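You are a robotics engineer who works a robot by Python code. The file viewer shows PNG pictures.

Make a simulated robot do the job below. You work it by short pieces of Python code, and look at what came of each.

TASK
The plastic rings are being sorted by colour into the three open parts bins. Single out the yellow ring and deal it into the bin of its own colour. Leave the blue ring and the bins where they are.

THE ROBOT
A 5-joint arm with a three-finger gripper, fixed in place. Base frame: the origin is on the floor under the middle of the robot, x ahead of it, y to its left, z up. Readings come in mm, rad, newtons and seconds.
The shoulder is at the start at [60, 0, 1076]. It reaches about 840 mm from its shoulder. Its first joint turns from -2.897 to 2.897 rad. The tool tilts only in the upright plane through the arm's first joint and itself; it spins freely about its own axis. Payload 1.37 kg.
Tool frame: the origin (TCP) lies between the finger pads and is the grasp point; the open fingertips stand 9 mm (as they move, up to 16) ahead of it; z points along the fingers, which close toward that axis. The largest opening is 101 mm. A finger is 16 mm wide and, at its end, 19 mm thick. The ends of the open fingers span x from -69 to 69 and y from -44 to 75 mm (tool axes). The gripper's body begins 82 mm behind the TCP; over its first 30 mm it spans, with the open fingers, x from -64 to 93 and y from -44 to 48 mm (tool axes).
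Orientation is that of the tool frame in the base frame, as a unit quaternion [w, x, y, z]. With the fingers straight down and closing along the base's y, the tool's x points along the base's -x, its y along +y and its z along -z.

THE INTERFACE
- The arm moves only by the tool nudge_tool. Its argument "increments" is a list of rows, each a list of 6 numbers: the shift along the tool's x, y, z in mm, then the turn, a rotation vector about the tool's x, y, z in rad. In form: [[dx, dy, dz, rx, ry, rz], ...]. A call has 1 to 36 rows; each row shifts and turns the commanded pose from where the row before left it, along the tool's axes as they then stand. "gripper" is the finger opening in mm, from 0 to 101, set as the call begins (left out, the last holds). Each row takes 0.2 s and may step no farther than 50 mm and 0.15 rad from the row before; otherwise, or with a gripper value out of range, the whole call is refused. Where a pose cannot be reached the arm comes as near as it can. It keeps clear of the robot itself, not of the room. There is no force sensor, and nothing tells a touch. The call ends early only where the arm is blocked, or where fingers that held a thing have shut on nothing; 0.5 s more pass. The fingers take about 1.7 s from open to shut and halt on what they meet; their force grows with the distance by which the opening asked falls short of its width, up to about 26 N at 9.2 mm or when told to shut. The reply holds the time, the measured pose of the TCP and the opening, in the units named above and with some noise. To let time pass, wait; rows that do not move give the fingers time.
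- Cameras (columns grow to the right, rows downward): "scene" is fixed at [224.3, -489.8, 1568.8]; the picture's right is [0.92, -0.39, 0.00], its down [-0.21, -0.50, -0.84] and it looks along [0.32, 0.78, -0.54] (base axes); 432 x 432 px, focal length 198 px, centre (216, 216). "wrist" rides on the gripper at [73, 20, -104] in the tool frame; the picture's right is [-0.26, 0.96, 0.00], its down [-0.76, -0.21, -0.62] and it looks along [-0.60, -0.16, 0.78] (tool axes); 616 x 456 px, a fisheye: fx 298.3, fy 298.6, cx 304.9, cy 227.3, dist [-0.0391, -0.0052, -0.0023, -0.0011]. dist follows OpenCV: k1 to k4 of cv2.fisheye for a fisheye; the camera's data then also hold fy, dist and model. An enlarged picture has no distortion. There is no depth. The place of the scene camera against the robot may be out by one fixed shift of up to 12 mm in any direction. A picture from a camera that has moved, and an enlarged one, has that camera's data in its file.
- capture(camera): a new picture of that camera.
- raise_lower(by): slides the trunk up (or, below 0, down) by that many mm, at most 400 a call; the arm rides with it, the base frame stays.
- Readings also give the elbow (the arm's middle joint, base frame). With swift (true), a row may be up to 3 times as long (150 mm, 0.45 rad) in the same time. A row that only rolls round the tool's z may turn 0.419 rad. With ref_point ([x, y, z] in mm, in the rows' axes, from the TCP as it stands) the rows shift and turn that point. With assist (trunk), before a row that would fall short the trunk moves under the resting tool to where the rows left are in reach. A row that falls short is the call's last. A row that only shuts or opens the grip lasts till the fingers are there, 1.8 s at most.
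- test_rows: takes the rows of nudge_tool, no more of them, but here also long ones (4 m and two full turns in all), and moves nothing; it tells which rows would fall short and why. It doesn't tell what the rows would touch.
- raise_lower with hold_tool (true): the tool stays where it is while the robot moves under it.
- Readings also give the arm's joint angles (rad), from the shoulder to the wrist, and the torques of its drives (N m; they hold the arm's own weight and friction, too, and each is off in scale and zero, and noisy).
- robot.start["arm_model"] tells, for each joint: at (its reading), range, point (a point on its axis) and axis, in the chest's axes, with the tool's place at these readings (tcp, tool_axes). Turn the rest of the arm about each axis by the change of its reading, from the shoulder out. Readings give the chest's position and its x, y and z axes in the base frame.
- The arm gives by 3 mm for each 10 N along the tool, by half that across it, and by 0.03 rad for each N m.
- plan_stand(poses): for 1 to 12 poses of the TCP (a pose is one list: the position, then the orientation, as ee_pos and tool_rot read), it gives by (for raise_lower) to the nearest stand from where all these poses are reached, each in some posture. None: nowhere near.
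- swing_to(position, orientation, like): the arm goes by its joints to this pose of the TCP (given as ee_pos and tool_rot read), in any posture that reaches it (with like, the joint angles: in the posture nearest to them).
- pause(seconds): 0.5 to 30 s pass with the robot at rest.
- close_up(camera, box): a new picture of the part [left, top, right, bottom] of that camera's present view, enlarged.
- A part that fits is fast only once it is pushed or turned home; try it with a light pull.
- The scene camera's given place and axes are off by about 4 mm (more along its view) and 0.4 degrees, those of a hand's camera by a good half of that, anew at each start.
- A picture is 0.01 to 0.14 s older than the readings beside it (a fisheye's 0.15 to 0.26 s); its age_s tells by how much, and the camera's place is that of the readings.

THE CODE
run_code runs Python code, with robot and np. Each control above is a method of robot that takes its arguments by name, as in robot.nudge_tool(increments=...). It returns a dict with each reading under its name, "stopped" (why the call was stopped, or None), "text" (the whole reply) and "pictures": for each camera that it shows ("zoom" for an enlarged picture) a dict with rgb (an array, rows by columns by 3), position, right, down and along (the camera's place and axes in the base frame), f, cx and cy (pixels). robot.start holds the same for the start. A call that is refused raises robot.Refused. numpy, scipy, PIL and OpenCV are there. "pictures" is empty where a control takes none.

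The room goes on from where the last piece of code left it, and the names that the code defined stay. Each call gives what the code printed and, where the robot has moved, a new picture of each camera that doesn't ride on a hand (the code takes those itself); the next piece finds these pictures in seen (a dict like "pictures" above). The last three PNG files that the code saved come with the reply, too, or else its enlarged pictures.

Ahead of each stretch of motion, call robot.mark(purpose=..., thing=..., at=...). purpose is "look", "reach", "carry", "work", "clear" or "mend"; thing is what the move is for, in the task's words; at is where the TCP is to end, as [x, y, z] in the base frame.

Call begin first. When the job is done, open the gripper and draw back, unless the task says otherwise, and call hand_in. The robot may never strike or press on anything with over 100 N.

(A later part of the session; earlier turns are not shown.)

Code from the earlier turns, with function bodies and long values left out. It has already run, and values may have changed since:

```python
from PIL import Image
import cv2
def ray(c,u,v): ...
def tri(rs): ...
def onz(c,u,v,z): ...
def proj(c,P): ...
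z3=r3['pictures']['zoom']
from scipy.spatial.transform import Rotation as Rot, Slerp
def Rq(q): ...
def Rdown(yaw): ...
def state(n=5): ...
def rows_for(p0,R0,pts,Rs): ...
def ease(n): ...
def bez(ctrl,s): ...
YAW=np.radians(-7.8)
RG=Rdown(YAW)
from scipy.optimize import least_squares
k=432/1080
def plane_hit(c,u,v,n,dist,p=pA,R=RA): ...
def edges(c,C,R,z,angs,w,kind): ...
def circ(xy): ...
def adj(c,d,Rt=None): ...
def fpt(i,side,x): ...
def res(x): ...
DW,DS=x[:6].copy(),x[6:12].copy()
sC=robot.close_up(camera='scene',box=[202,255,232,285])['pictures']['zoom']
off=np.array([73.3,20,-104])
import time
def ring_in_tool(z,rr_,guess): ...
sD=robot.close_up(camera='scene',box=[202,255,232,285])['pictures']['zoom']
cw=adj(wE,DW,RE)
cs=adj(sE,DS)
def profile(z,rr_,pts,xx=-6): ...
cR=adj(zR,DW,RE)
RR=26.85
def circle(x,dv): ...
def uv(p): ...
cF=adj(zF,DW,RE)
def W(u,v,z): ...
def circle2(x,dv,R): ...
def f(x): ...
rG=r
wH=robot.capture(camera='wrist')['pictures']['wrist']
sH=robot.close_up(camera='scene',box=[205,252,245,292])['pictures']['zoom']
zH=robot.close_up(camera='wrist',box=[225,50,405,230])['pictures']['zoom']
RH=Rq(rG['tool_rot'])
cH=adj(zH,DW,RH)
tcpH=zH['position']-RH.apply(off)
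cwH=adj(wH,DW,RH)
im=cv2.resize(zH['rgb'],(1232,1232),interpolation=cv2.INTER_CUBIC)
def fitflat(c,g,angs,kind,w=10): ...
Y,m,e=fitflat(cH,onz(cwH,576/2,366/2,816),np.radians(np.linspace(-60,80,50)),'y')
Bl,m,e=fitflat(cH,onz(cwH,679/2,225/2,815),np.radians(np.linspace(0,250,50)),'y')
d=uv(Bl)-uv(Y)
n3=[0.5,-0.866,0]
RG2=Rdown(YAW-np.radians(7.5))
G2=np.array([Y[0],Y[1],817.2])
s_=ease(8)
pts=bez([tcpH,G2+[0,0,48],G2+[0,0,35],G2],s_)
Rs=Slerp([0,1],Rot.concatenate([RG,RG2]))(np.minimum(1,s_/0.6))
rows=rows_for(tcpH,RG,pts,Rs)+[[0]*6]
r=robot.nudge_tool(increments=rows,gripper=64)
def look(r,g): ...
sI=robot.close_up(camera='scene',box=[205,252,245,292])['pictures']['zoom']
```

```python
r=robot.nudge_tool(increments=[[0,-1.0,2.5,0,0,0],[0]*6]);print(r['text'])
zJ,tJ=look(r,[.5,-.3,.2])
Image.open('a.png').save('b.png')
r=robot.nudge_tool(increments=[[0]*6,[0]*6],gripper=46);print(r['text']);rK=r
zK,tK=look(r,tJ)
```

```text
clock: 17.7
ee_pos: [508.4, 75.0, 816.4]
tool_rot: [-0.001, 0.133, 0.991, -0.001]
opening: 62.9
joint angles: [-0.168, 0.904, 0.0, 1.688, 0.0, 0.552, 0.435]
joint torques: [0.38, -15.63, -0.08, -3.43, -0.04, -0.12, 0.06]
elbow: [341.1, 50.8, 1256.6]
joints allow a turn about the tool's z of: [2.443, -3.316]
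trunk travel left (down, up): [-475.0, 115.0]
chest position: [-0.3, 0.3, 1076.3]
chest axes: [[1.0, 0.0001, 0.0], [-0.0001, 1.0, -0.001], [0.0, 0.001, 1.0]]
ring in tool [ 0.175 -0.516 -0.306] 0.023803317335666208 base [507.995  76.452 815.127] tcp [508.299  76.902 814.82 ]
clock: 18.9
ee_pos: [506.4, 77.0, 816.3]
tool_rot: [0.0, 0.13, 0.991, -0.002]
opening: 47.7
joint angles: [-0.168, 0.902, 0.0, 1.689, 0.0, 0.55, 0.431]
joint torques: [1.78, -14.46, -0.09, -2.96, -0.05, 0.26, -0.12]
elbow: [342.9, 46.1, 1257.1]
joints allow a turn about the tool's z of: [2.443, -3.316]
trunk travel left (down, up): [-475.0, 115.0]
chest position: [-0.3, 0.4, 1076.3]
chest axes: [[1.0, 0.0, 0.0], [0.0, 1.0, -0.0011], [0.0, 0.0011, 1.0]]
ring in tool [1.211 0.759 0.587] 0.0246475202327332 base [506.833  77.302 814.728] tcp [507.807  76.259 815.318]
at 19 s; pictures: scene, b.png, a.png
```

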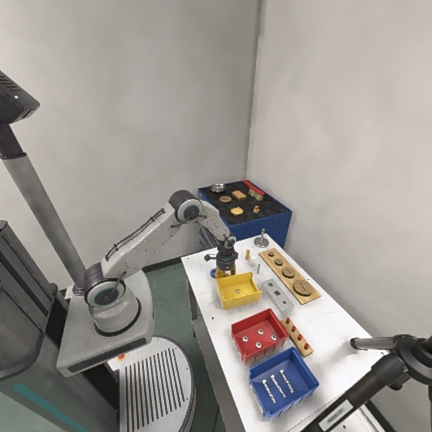

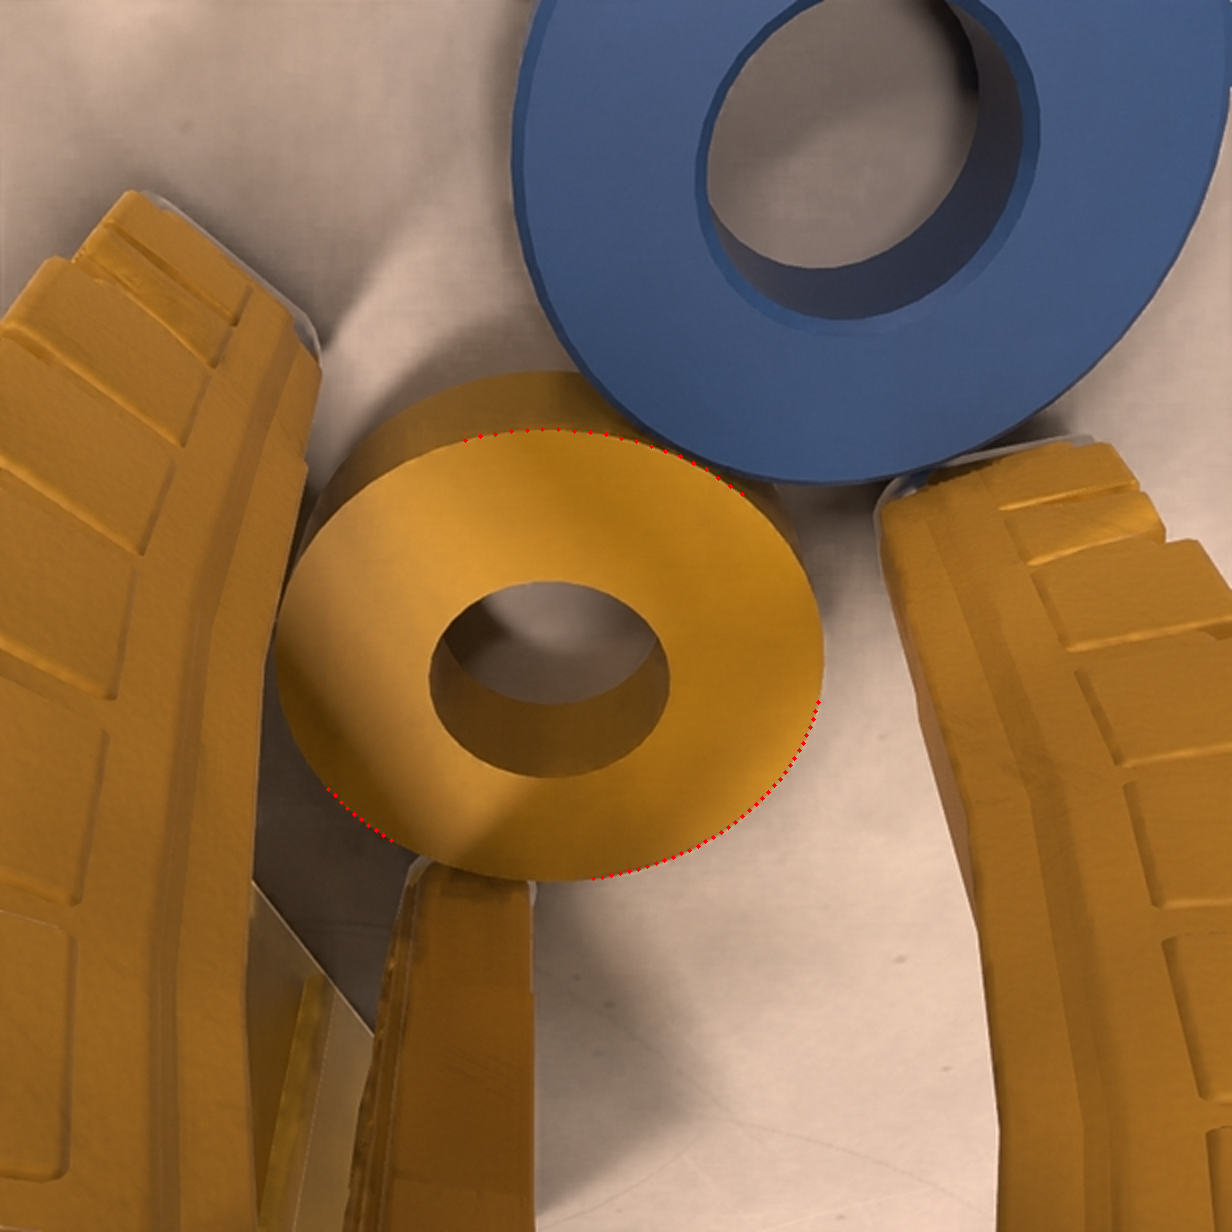

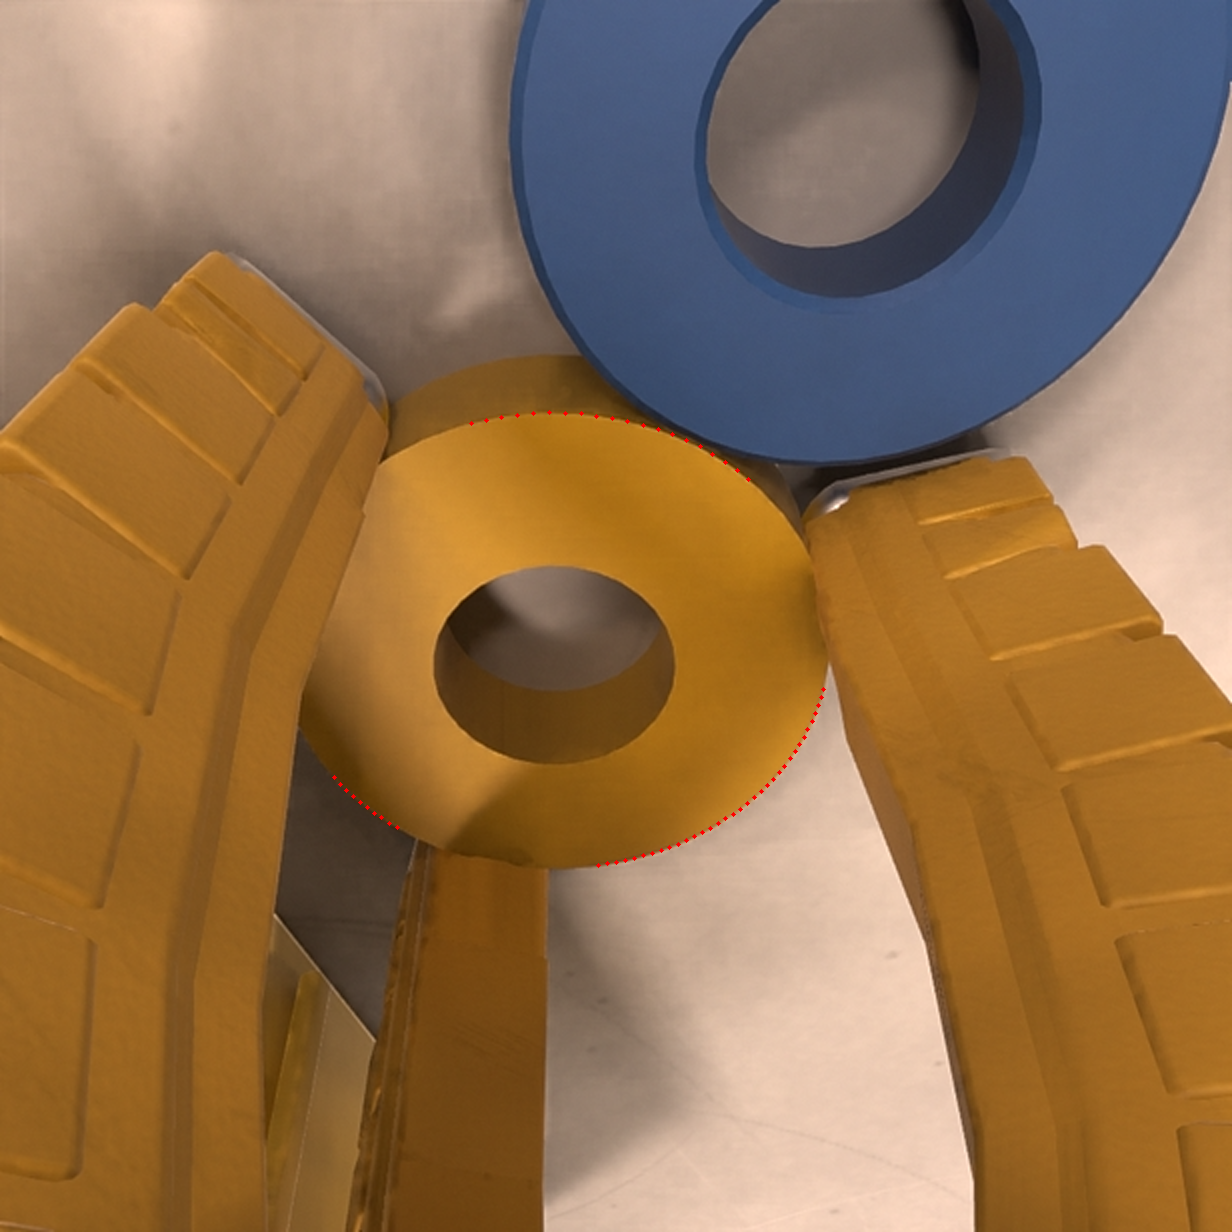

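```python
robot.mark(purpose='carry',thing='yellow ring',at=[float(a) for a in W(15,-76,821)])
r=robot.nudge_tool(increments=[[-.3,-.3,-3,0,0,0],[-.7,-.3,-6,0,0,0],[-.7,0,-7,0,0,0],[-.3,0,-5,0,0,0],[0,0,-2,0,0,0]]);print(r['text']);rL=r
zL,tL=look(r,tK)
sL=robot.close_up(camera='scene',box=[205,252,245,292])['pictures']['zoom']
Image.fromarray(sL['rgb']).resize((1080,1080),Image.LANCZOS).save('b.png')
```

```text
clock: 20.2
ee_pos: [508.9, 74.8, 836.4]
tool_rot: [-0.002, 0.132, 0.991, -0.001]
opening: 47.3
joint angles: [-0.162, 0.857, 0.0, 1.686, 0.0, 0.602, 0.426]
joint torques: [-0.11, -16.9, -0.17, -4.31, -0.02, -0.17, -0.09]
elbow: [333.9, 43.7, 1268.8]
joints allow a turn about the tool's z of: [2.443, -3.316]
trunk travel left (down, up): [-475.0, 115.0]
chest position: [-0.1, 0.2, 1076.3]
chest axes: [[1.0, 0.0, -0.0002], [0.0, 1.0, -0.0009], [0.0002, 0.0009, 1.0]]
ring in tool [0.809 0.451 0.796] 0.024889510171185236 base [507.903  75.605 837.286] tcp [508.569  74.959 838.08 ]
at 20 s; pictures: scene, a.png, b.png
```

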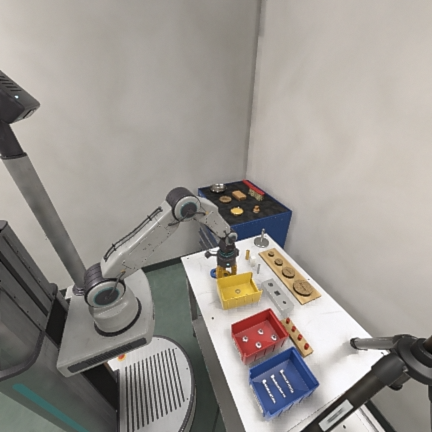

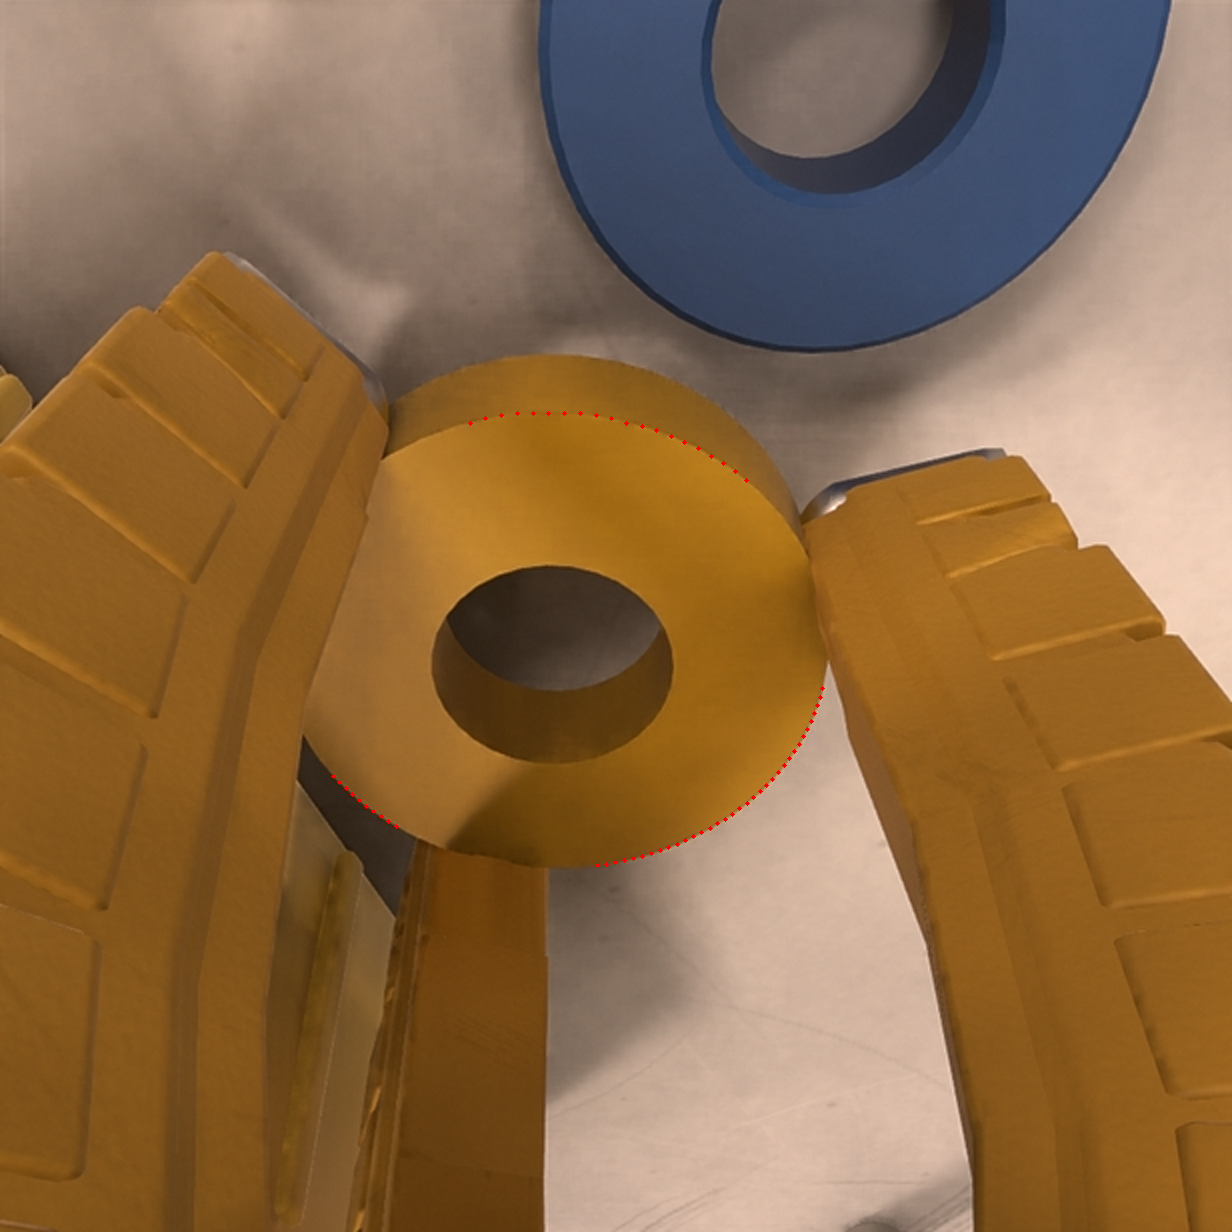

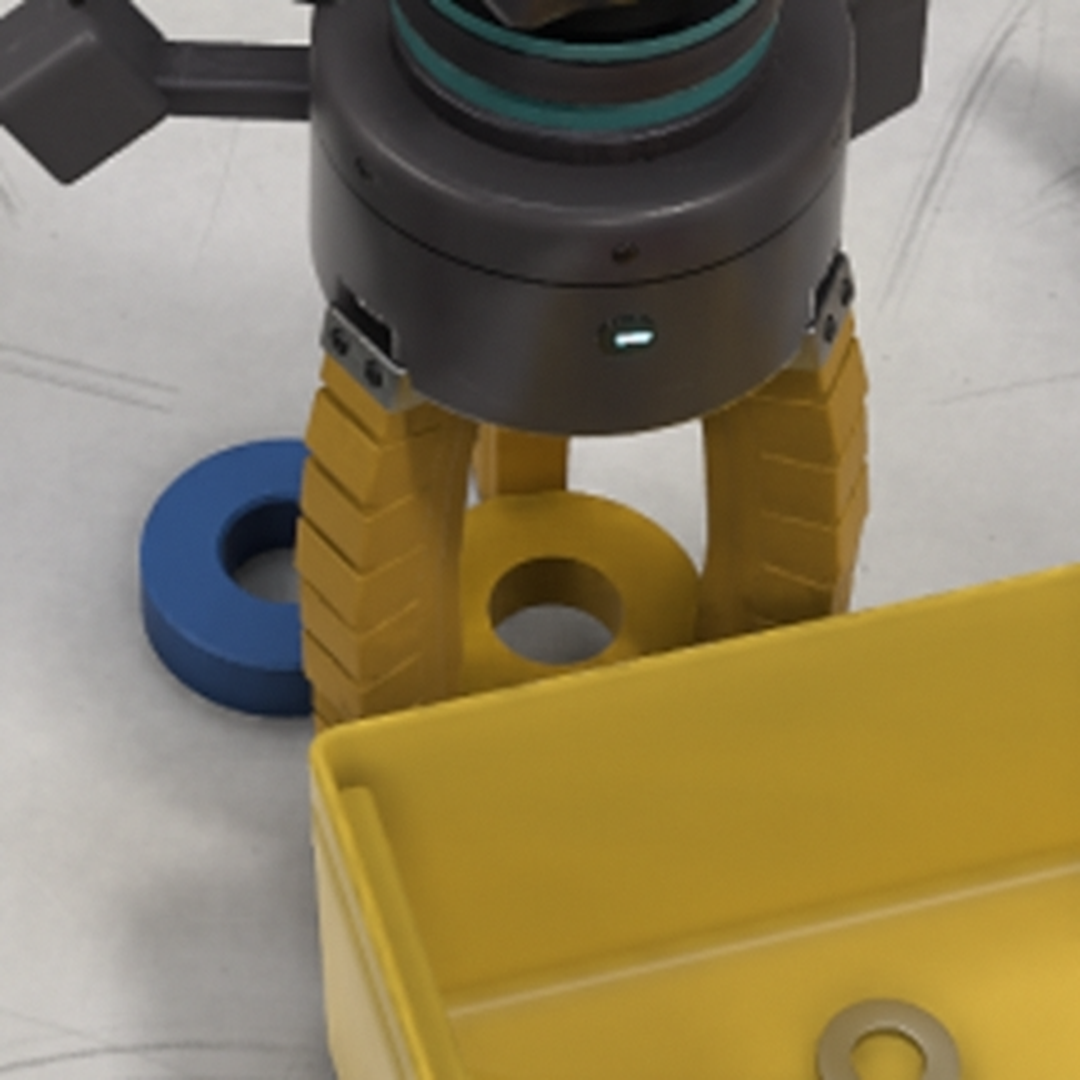

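```python
p,e=tri([ray(cF,498/2,245/2),ray(cs,572*k,675*k)]);print(uv(p),e)
for zz in (805,807):
    print([uv(onz(cs,u*k,v*k,zz)) for u,v in((310,641),(540,590),(765,541))],[uv(onz(cw,u/2,v/2,zz)) for u,v in((607,92),(400,165),(440,275),(515,445))],[uv(onz(cF,u/2,v/2,zz)) for u,v in((645,10),(750,550),(265,697))])
print('rim',[uv(onz(cw,u/2,v/2,878)) for u,v in((330,250),(365,330))],[uv(onz(cR,u/2,v/2,878)) for u,v in((150,0),(262,600),(385,1200))])
print('rim in H',[uv(onz(cwH,u/2,v/2,878)) for u,v in((262,353),(300,410),(72,462),(140,555))])
print(uv(np.array(rL['ee_pos'])))
```

```text
[ 17.8 -49.9 810.6] [0.12461381003903516, 0.12461381003906602]
[array([-47.1, -16.9, 805. ]), array([ 20.5, -17.6, 805. ]), array([ 88.6, -18.6, 805. ])] [array([-59.9, -27.4, 805. ]), array([ -58.2, -116.1,  805. ]), array([  -4.9, -118.1,  805. ]), array([  92.3, -118.1,  805. ])] [array([ -6.8, -22. , 805. ]), array([ 83.3, -23.6, 805. ]), array([  91.1, -114.7,  805. ])]
[array([-47.5, -18.3, 807. ]), array([ 19.9, -19. , 807. ]), array([ 87.8, -20. , 807. ])] [array([-60. , -27.3, 807. ]), array([ -58.3, -115.3,  807. ]), array([  -5.4, -117.3,  807. ]), array([  90.9, -117.3,  807. ])] [array([ -7.3, -22. , 807. ]), array([ 82. , -23.6, 807. ]), array([  89.8, -113.9,  807. ])]
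rim [array([ -46.4, -120.3,  878. ]), array([ -16.3, -121.3,  878. ])] [array([-52. , -15.9, 878. ]), array([-25.3, -16. , 878. ]), array([  8.6, -15.4, 878. ])]
rim in H [array([-72.8, -12.9, 878. ]), array([-57.6, -11.6, 878. ]), array([ -70.1, -114. ,  878. ]), array([ -28.8, -115. ,  878. ])]
[-14.9  32.5 836.4]
at 20 s; pictures: none, as the robot has not moved
```

```python
pL=np.array([508.9,74.9,837.4]);H2=W(18.5,-77,898)
s_=ease(13)
pts=bez([pL,pL+[0,0,75],pL+[0,0,105],H2+[0,0,55],H2],s_)
Rs=Slerp([0,1],Rot.concatenate([RG2,RG]))(s_)
print(np.array([uv(p) for p in pts]))
assert all(uv(p)[1]>26 or p[2]>897 for p in bez([pL,pL+[0,0,75],pL+[0,0,105],H2+[0,0,55],H2],np.linspace(0,1,100)))
r=robot.nudge_tool(increments=rows_for(pL,RG2,pts,Rs));print(r['text']);rM=r
zM,tM=look(r,tL)
wM=robot.capture(camera='wrist')['pictures']['wrist']
Image.fromarray(wM['rgb']).resize((1232,912),Image.LANCZOS).save('b.png')
sM=robot.close_up(camera='scene',box=[203,250,269,316])['pictures']['zoom']
Image.fromarray(sM['rgb']).resize((1080,1080),Image.LANCZOS).save('c.png')
```

```text
[[-15.   32.6 840.3]
 [-14.9  32.6 849. ]
 [-14.9  32.3 862.9]
 [-14.4  30.7 881.1]
 [-12.7  25.1 901.9]
 [ -8.4  11.3 920.4]
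 [ -2.1  -9.6 931. ]
 [  4.8 -32.1 933.6]
 [ 11.  -52.4 929.7]
 [ 15.6 -67.4 920.6]
 [ 17.9 -75.  909.4]
 [ 18.5 -76.9 900.9]
 [ 18.5 -77.  898. ]]
clock: 23.1
ee_pos: [528.1, -39.4, 897.6]
tool_rot: [-0.001, 0.07, 0.998, 0.001]
opening: 47.3
joint angles: [0.086, 0.766, 0.0, 1.592, 0.0, 0.787, 0.054]
joint torques: [0.45, -16.76, -0.07, -4.94, -0.01, -0.14, -0.08]
elbow: [319.9, -21.7, 1293.8]
joints allow a turn about the tool's z of: [2.967, -2.967]
trunk travel left (down, up): [-475.0, 115.0]
chest position: [0.1, 0.4, 1076.2]
chest axes: [[1.0, 0.0, -0.0003], [0.0, 1.0, -0.0006], [0.0003, 0.0006, 1.0]]
ring in tool [1.16  0.175 0.982] 0.10922794602286245 base [527.672 -38.477 896.828] tcp [528.797 -38.814 897.807]
at 23 s; pictures: scene, a.png, b.png, c.png
```

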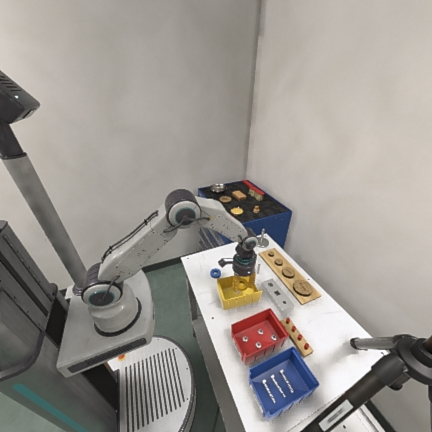

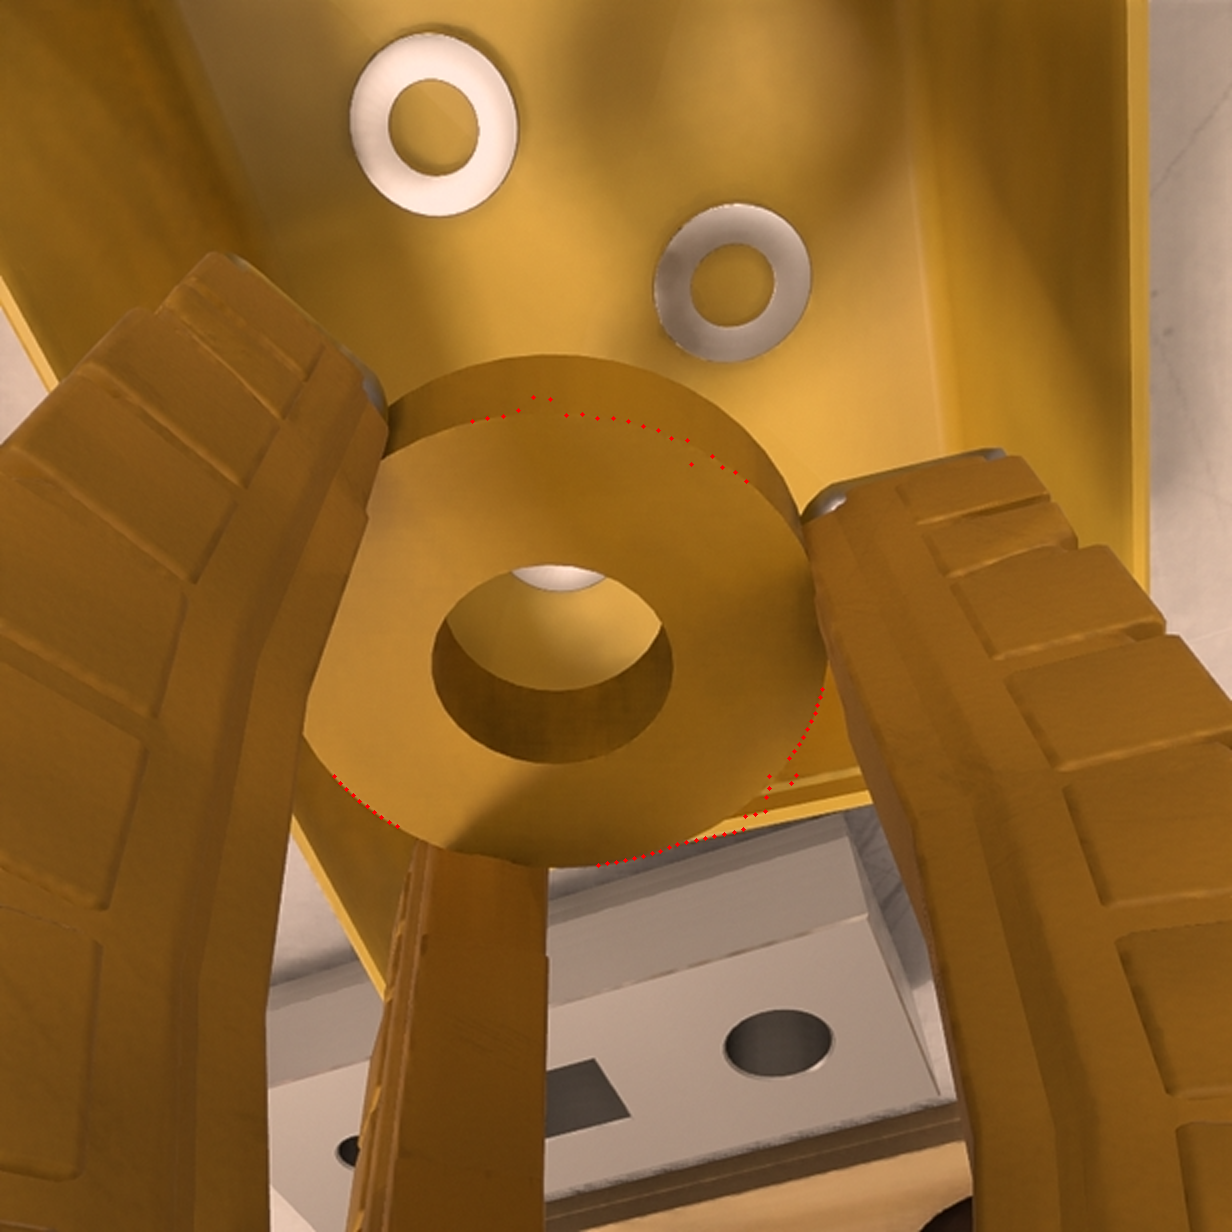

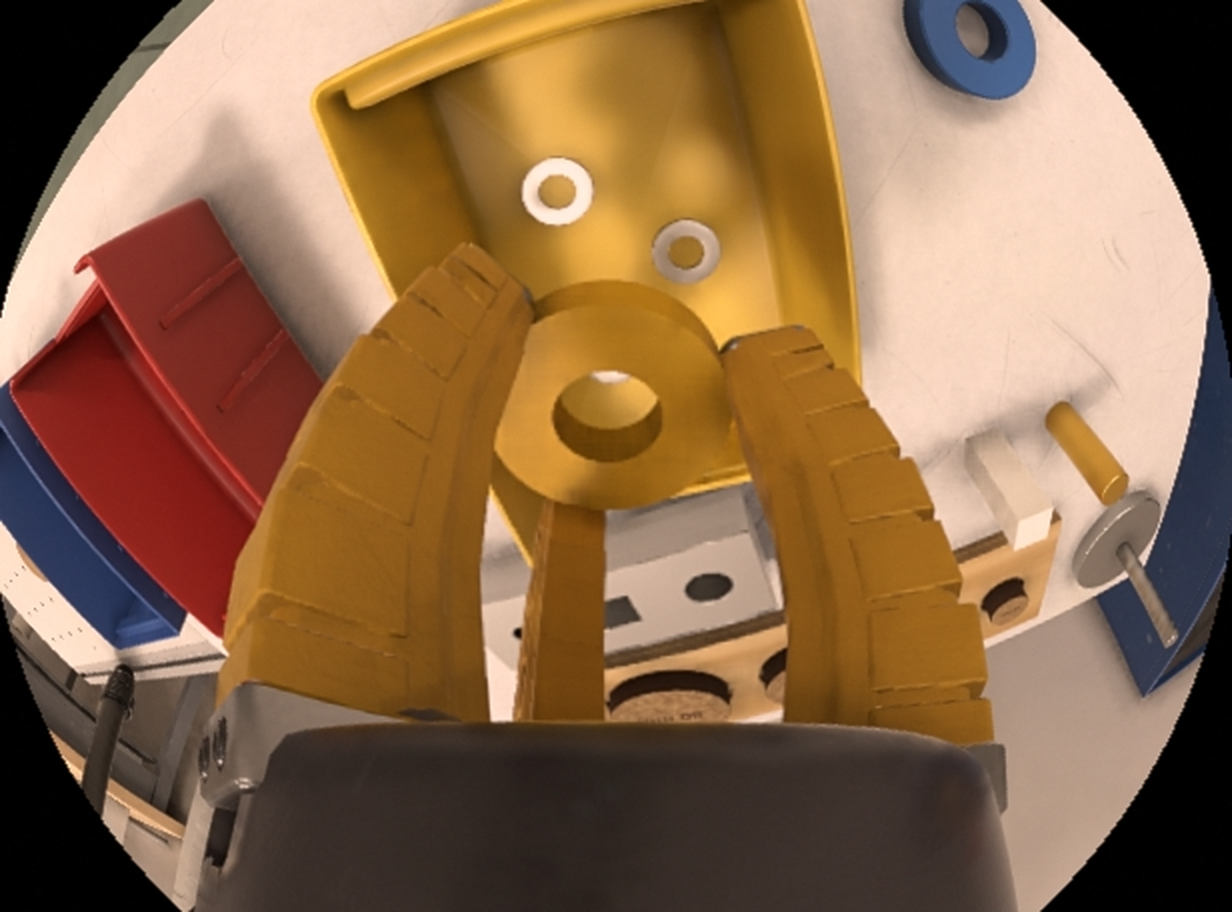

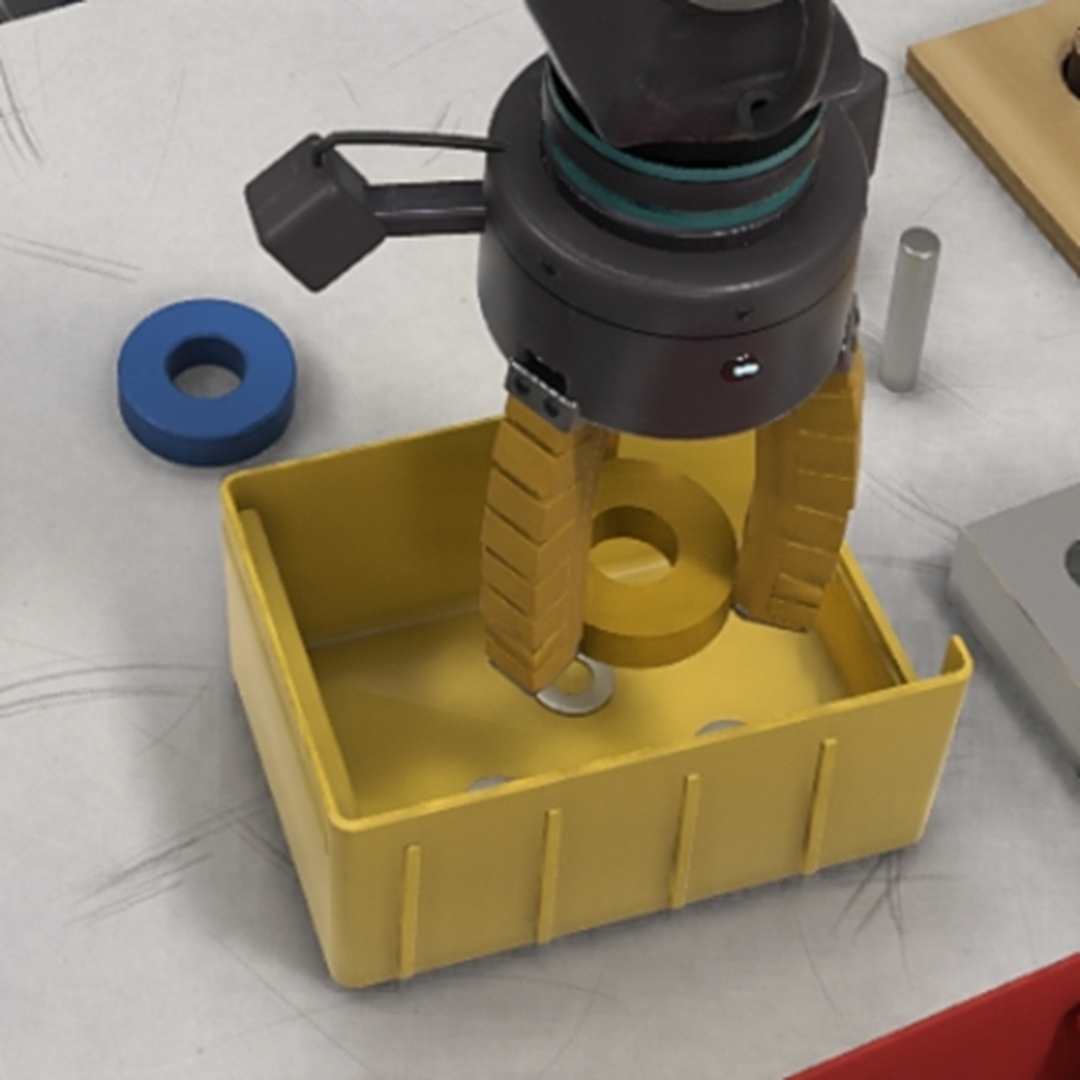

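```python
RM=Rq(rM['tool_rot']);cM=adj(zM,DW,RM);tcpM=zM['position']-RM.apply(off);print(uv(tcpM))
for zz in(876,878): print([uv(onz(cM,u/2,v/2,zz))-uv(tcpM) for u,v in((1128,20),(1133,560),(55,372),(383,970))])
print([uv(onz(cM,u/2,v/2,806))-uv(tcpM) for u,v in((925,200),(955,430),(215,90),(275,240))])
for a,b in(((434,125),(186,92)),((733,283),(498,245))):
    p,e=tri([ray(cM,a[0]/2,a[1]/2),ray(cF,b[0]/2,b[1]/2)]);print(uv(p),e)
p,e=tri([ray(cM,733/2,283/2),ray(cs,572*k,675*k)]);print(uv(p),e)
```

```text
[ 20.2 -77.3 897.8]
[array([-39.5,  61.7, -21.8]), array([ 15.5,  62. , -21.8]), array([-35.9, -42.5, -21.8]), array([ 56.5, -41.4, -21.8])]
[array([-40. ,  61. , -19.8]), array([ 14.1,  61.4, -19.8]), array([-36.4, -41.5, -19.8]), array([ 54.5, -40.5, -19.8])]
[array([ -5.5,  56.7, -91.8]), array([ 31.6,  57.9, -91.8]), array([-46.2, -36. , -91.8]), array([-25.4, -36. , -91.8])]
[-15.7 -84.4 815.5] [0.1093167648883705, 0.10931676488852671]
[ 17.1 -49.8 812.2] [0.2624754196492816, 0.26247541964929477]
[ 17.7 -49.7 810.2] [0.14826679292494346, 0.14826679292486855]
at 23 s; pictures: none, as the robot has not moved
```

```python
dz=np.diff(np.r_[0,ease(8)])*(897.8-824.8)
rows=[[0,0,float(d),0,0,0] for d in dz]+[[0,0,1.3,0,0,0],[0]*6]
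r=robot.nudge_tool(increments=rows);print(r['text']);rN=r
zN=robot.close_up(camera='wrist',box=[195,85,435,325])['pictures']['zoom']
Image.fromarray(zN['rgb']).resize((1232,1232),Image.LANCZOS).save('a.png')
sN=robot.close_up(camera='scene',box=[213,262,263,312])['pictures']['zoom']
Image.fromarray(sN['rgb']).resize((1080,1080),Image.LANCZOS).save('b.png')
```

```text
clock: 25.2
ee_pos: [527.7, -40.2, 823.8]
tool_rot: [-0.001, 0.07, 0.998, 0.001]
opening: 47.3
joint angles: [0.086, 0.916, 0.0, 1.611, 0.0, 0.618, 0.054]
joint torques: [0.6, -17.32, 0.02, -4.27, -0.03, -0.12, -0.14]
elbow: [349.0, -23.3, 1253.6]
joints allow a turn about the tool's z of: [2.967, -2.967]
trunk travel left (down, up): [-475.0, 115.0]
chest position: [0.1, 0.4, 1076.2]
chest axes: [[1.0, 0.0, -0.0003], [0.0, 1.0, -0.0006], [0.0003, 0.0006, 1.0]]
at 25 s; pictures: scene, a.png, b.png
```

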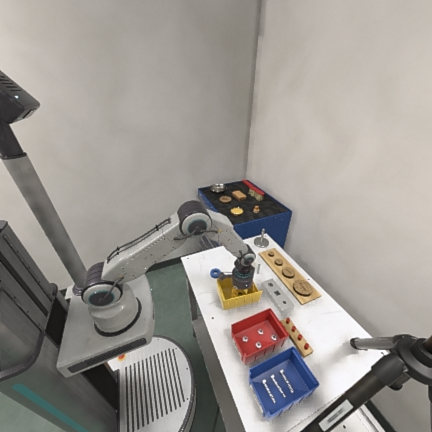

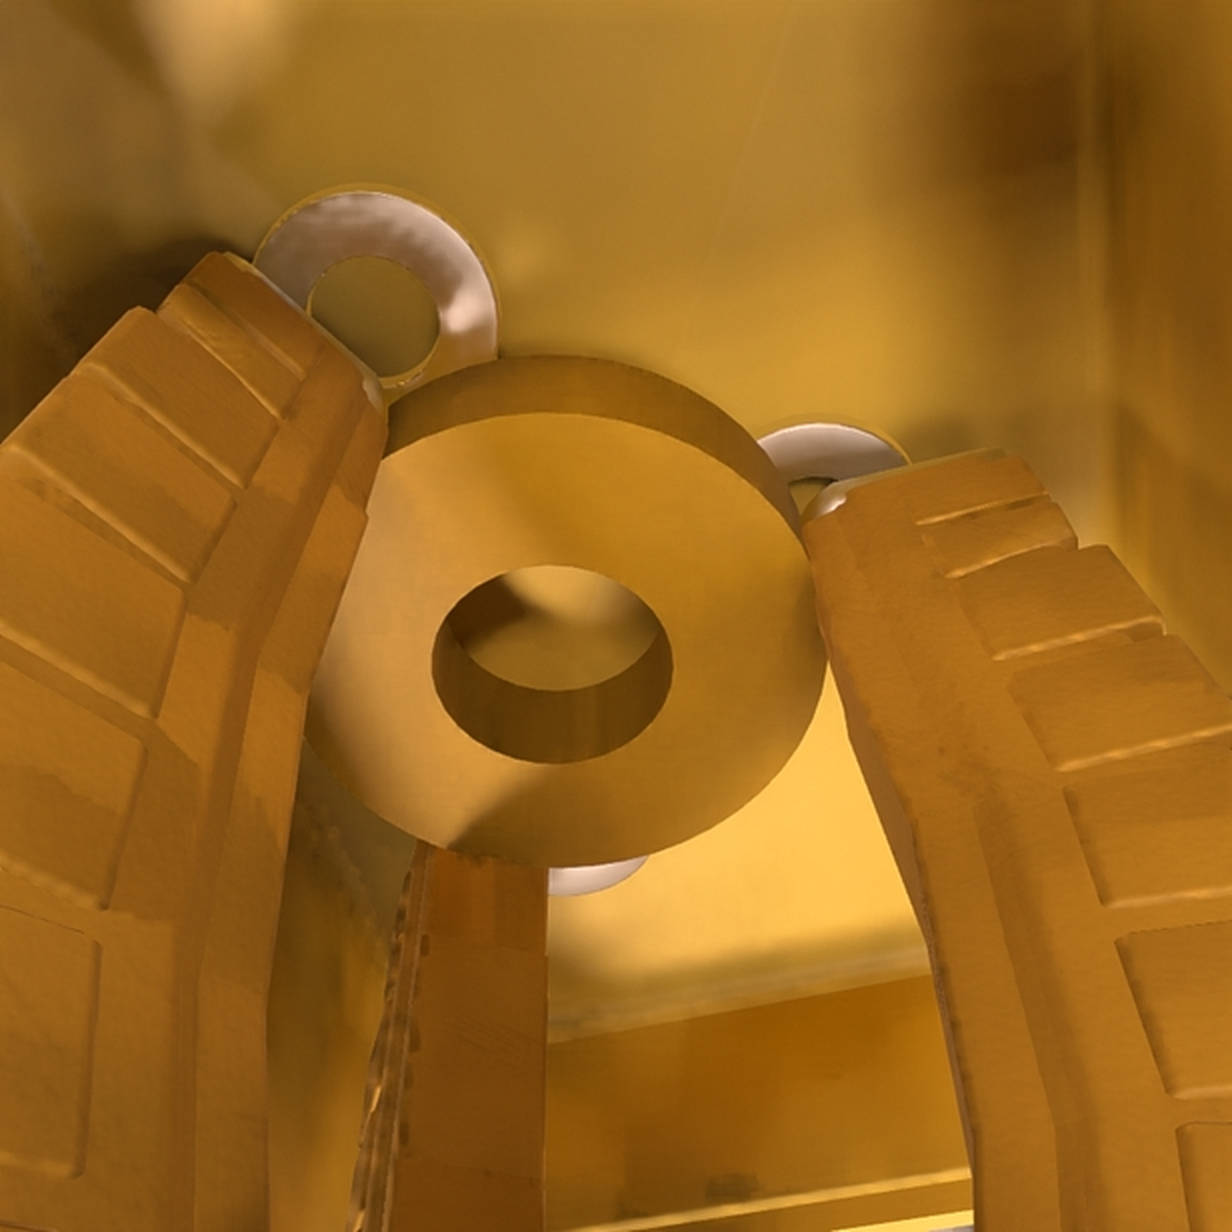

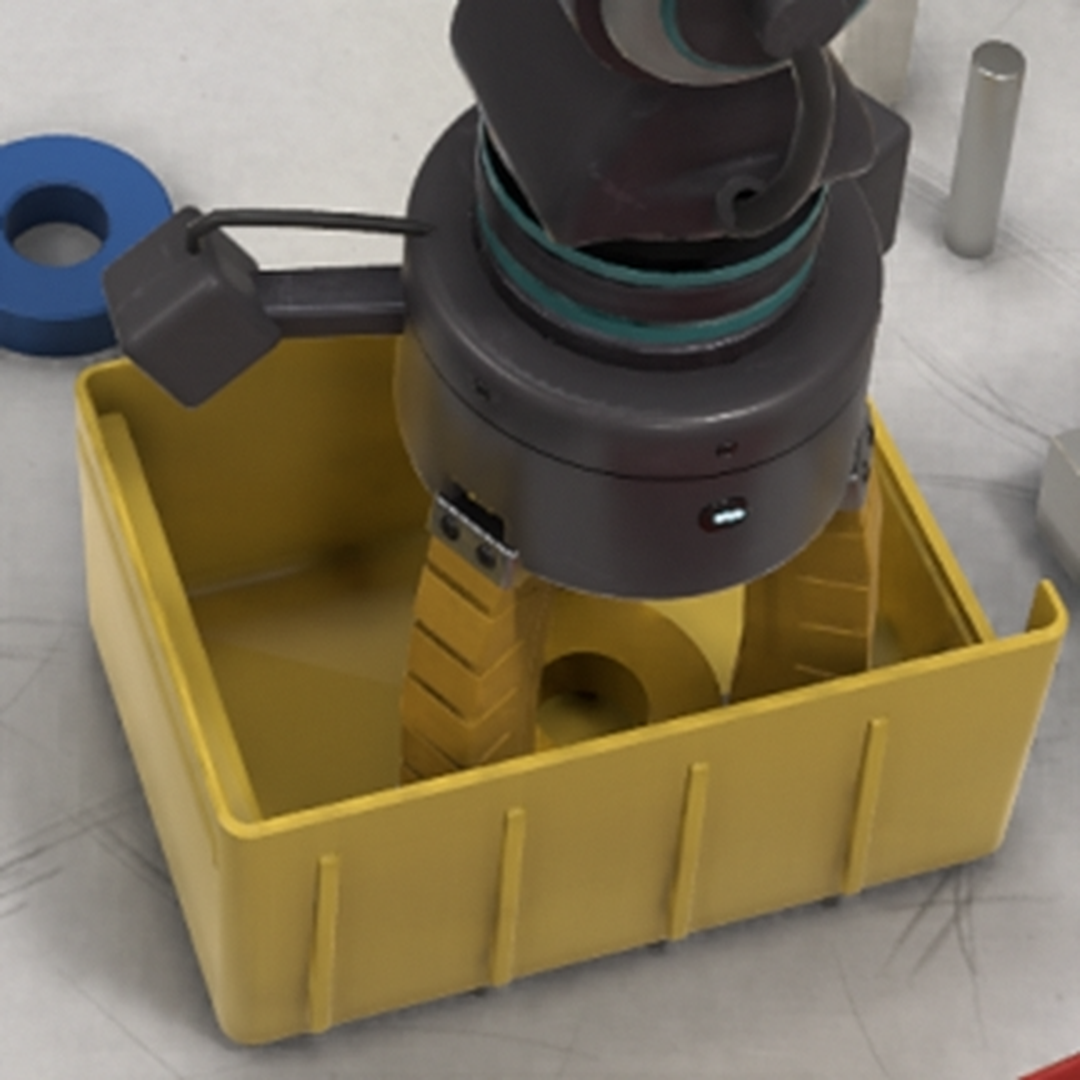

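```python
RN=Rq(rN['tool_rot']);cN=adj(zN,DW,RN);tcpN=zN['position']-RN.apply(off)
p,e=tri([ray(cN,374/2,323/2),ray(cM,434/2,126/2)]);print(uv(p),e,tcpN[2]-p[2],uv(tcpN))
for zz in (804,806,808,810):
    print(zz,np.linalg.norm(onz(cN,252/2,290/2,zz)-onz(cN,497/2,345/2,zz)),np.linalg.norm(onz(cN,309/2,310/2,zz)-onz(cN,440/2,333/2,zz)),'|',np.linalg.norm(onz(cM,350/2,120/2,zz)-onz(cM,518/2,130/2,zz)),np.linalg.norm(onz(cM,389/2,125/2,zz)-onz(cM,479/2,130/2,zz)),'|',np.linalg.norm(onz(cF,419/2,243/2,zz)-onz(cF,578/2,245/2,zz)),np.linalg.norm(onz(cF,456/2,245/2,zz)-onz(cF,540/2,245/2,zz)))
```

```text
[-15.  -85.1 812.3] [0.29763606088380623, 0.2976360608837705] 11.238107672353294 [ 19.9 -78.1 823.5]
804 23.732542908029036 12.640140886416349 | 23.653491467139993 12.685724636160046 | 24.011045014866617 12.689921020174697
806 23.34768811599217 12.435164166854113 | 23.414122972486737 12.557347698067742 | 23.81098067615031 12.5841863195112
808 22.962833323955337 12.230187447291819 | 23.174754477833503 12.428970759975433 | 23.610916337433995 12.4784516188478
810 22.577978531918422 12.02521072772955 | 22.935385983180208 12.300593821883187 | 23.41085199871764 12.372716918184302
at 25 s; pictures: none, as the robot has not moved
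```

```python
robot.mark(purpose='clear',thing='yellow ring',at=[527.7,-39.5,975])
r=robot.nudge_tool(increments=[[0,0,1.2,0,0,0],[0]*6],gripper=56);print(r['text'])
if r['stopped'] is None and r['opening']>53:
    dz=np.diff(np.r_[0,ease(10)])*152
    r=robot.nudge_tool(increments=[[0,0,-float(d),0,0,0] for d in dz]);print(r['text'])
rO=r
wO=robot.capture(camera='wrist')['pictures']['wrist']
Image.fromarray(wO['rgb']).resize((1232,912),Image.LANCZOS).save('a.png')
sO=robot.close_up(camera='scene',box=[208,258,272,322])['pictures']['zoom']
Image.fromarray(np.hstack([z3['rgb'],sO['rgb']])).resize((1728,864),Image.LANCZOS).save('b.png')
Image.fromarray(robot.close_up(camera='scene',box=[180,220,380,420])['pictures']['zoom']['rgb']).resize((864,864),Image.LANCZOS).save('c.png')
print('blue shift',onz(cs,207*k,372*k,816)-onz(cs,216*k,376*k,816))
```

```text
clock: 26.7
ee_pos: [525.9, -38.8, 822.0]
tool_rot: [-0.001, 0.07, 0.998, 0.001]
opening: 54.3
joint angles: [0.086, 0.918, 0.0, 1.616, 0.0, 0.611, 0.056]
joint torques: [0.29, -16.07, -0.08, -3.16, -0.01, 0.15, -0.09]
elbow: [346.0, -24.7, 1252.9]
joints allow a turn about the tool's z of: [2.967, -2.967]
trunk travel left (down, up): [-475.0, 115.0]
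chest position: [0.0, 0.5, 1076.2]
chest axes: [[1.0, 0.0, -0.0002], [0.0, 1.0, -0.0006], [0.0002, 0.0006, 1.0]]
clock: 29.0
ee_pos: [527.7, -39.5, 973.2]
tool_rot: [-0.001, 0.07, 0.998, 0.001]
opening: 54.3
joint angles: [0.084, 0.646, 0.0, 1.508, 0.0, 0.991, 0.054]
joint torques: [0.16, -15.3, -0.07, -5.91, -0.04, 0.03, -0.08]
elbow: [290.1, -18.3, 1326.2]
joints allow a turn about the tool's z of: [2.967, -2.967]
trunk travel left (down, up): [-475.0, 115.0]
chest position: [0.0, 0.4, 1076.2]
chest axes: [[1.0, 0.0, -0.0002], [0.0, 1.0, -0.0006], [0.0002, 0.0006, 1.0]]
blue shift [-1.883  2.444  0.   ]
at 29 s; pictures: scene, a.png, b.png, c.png
```

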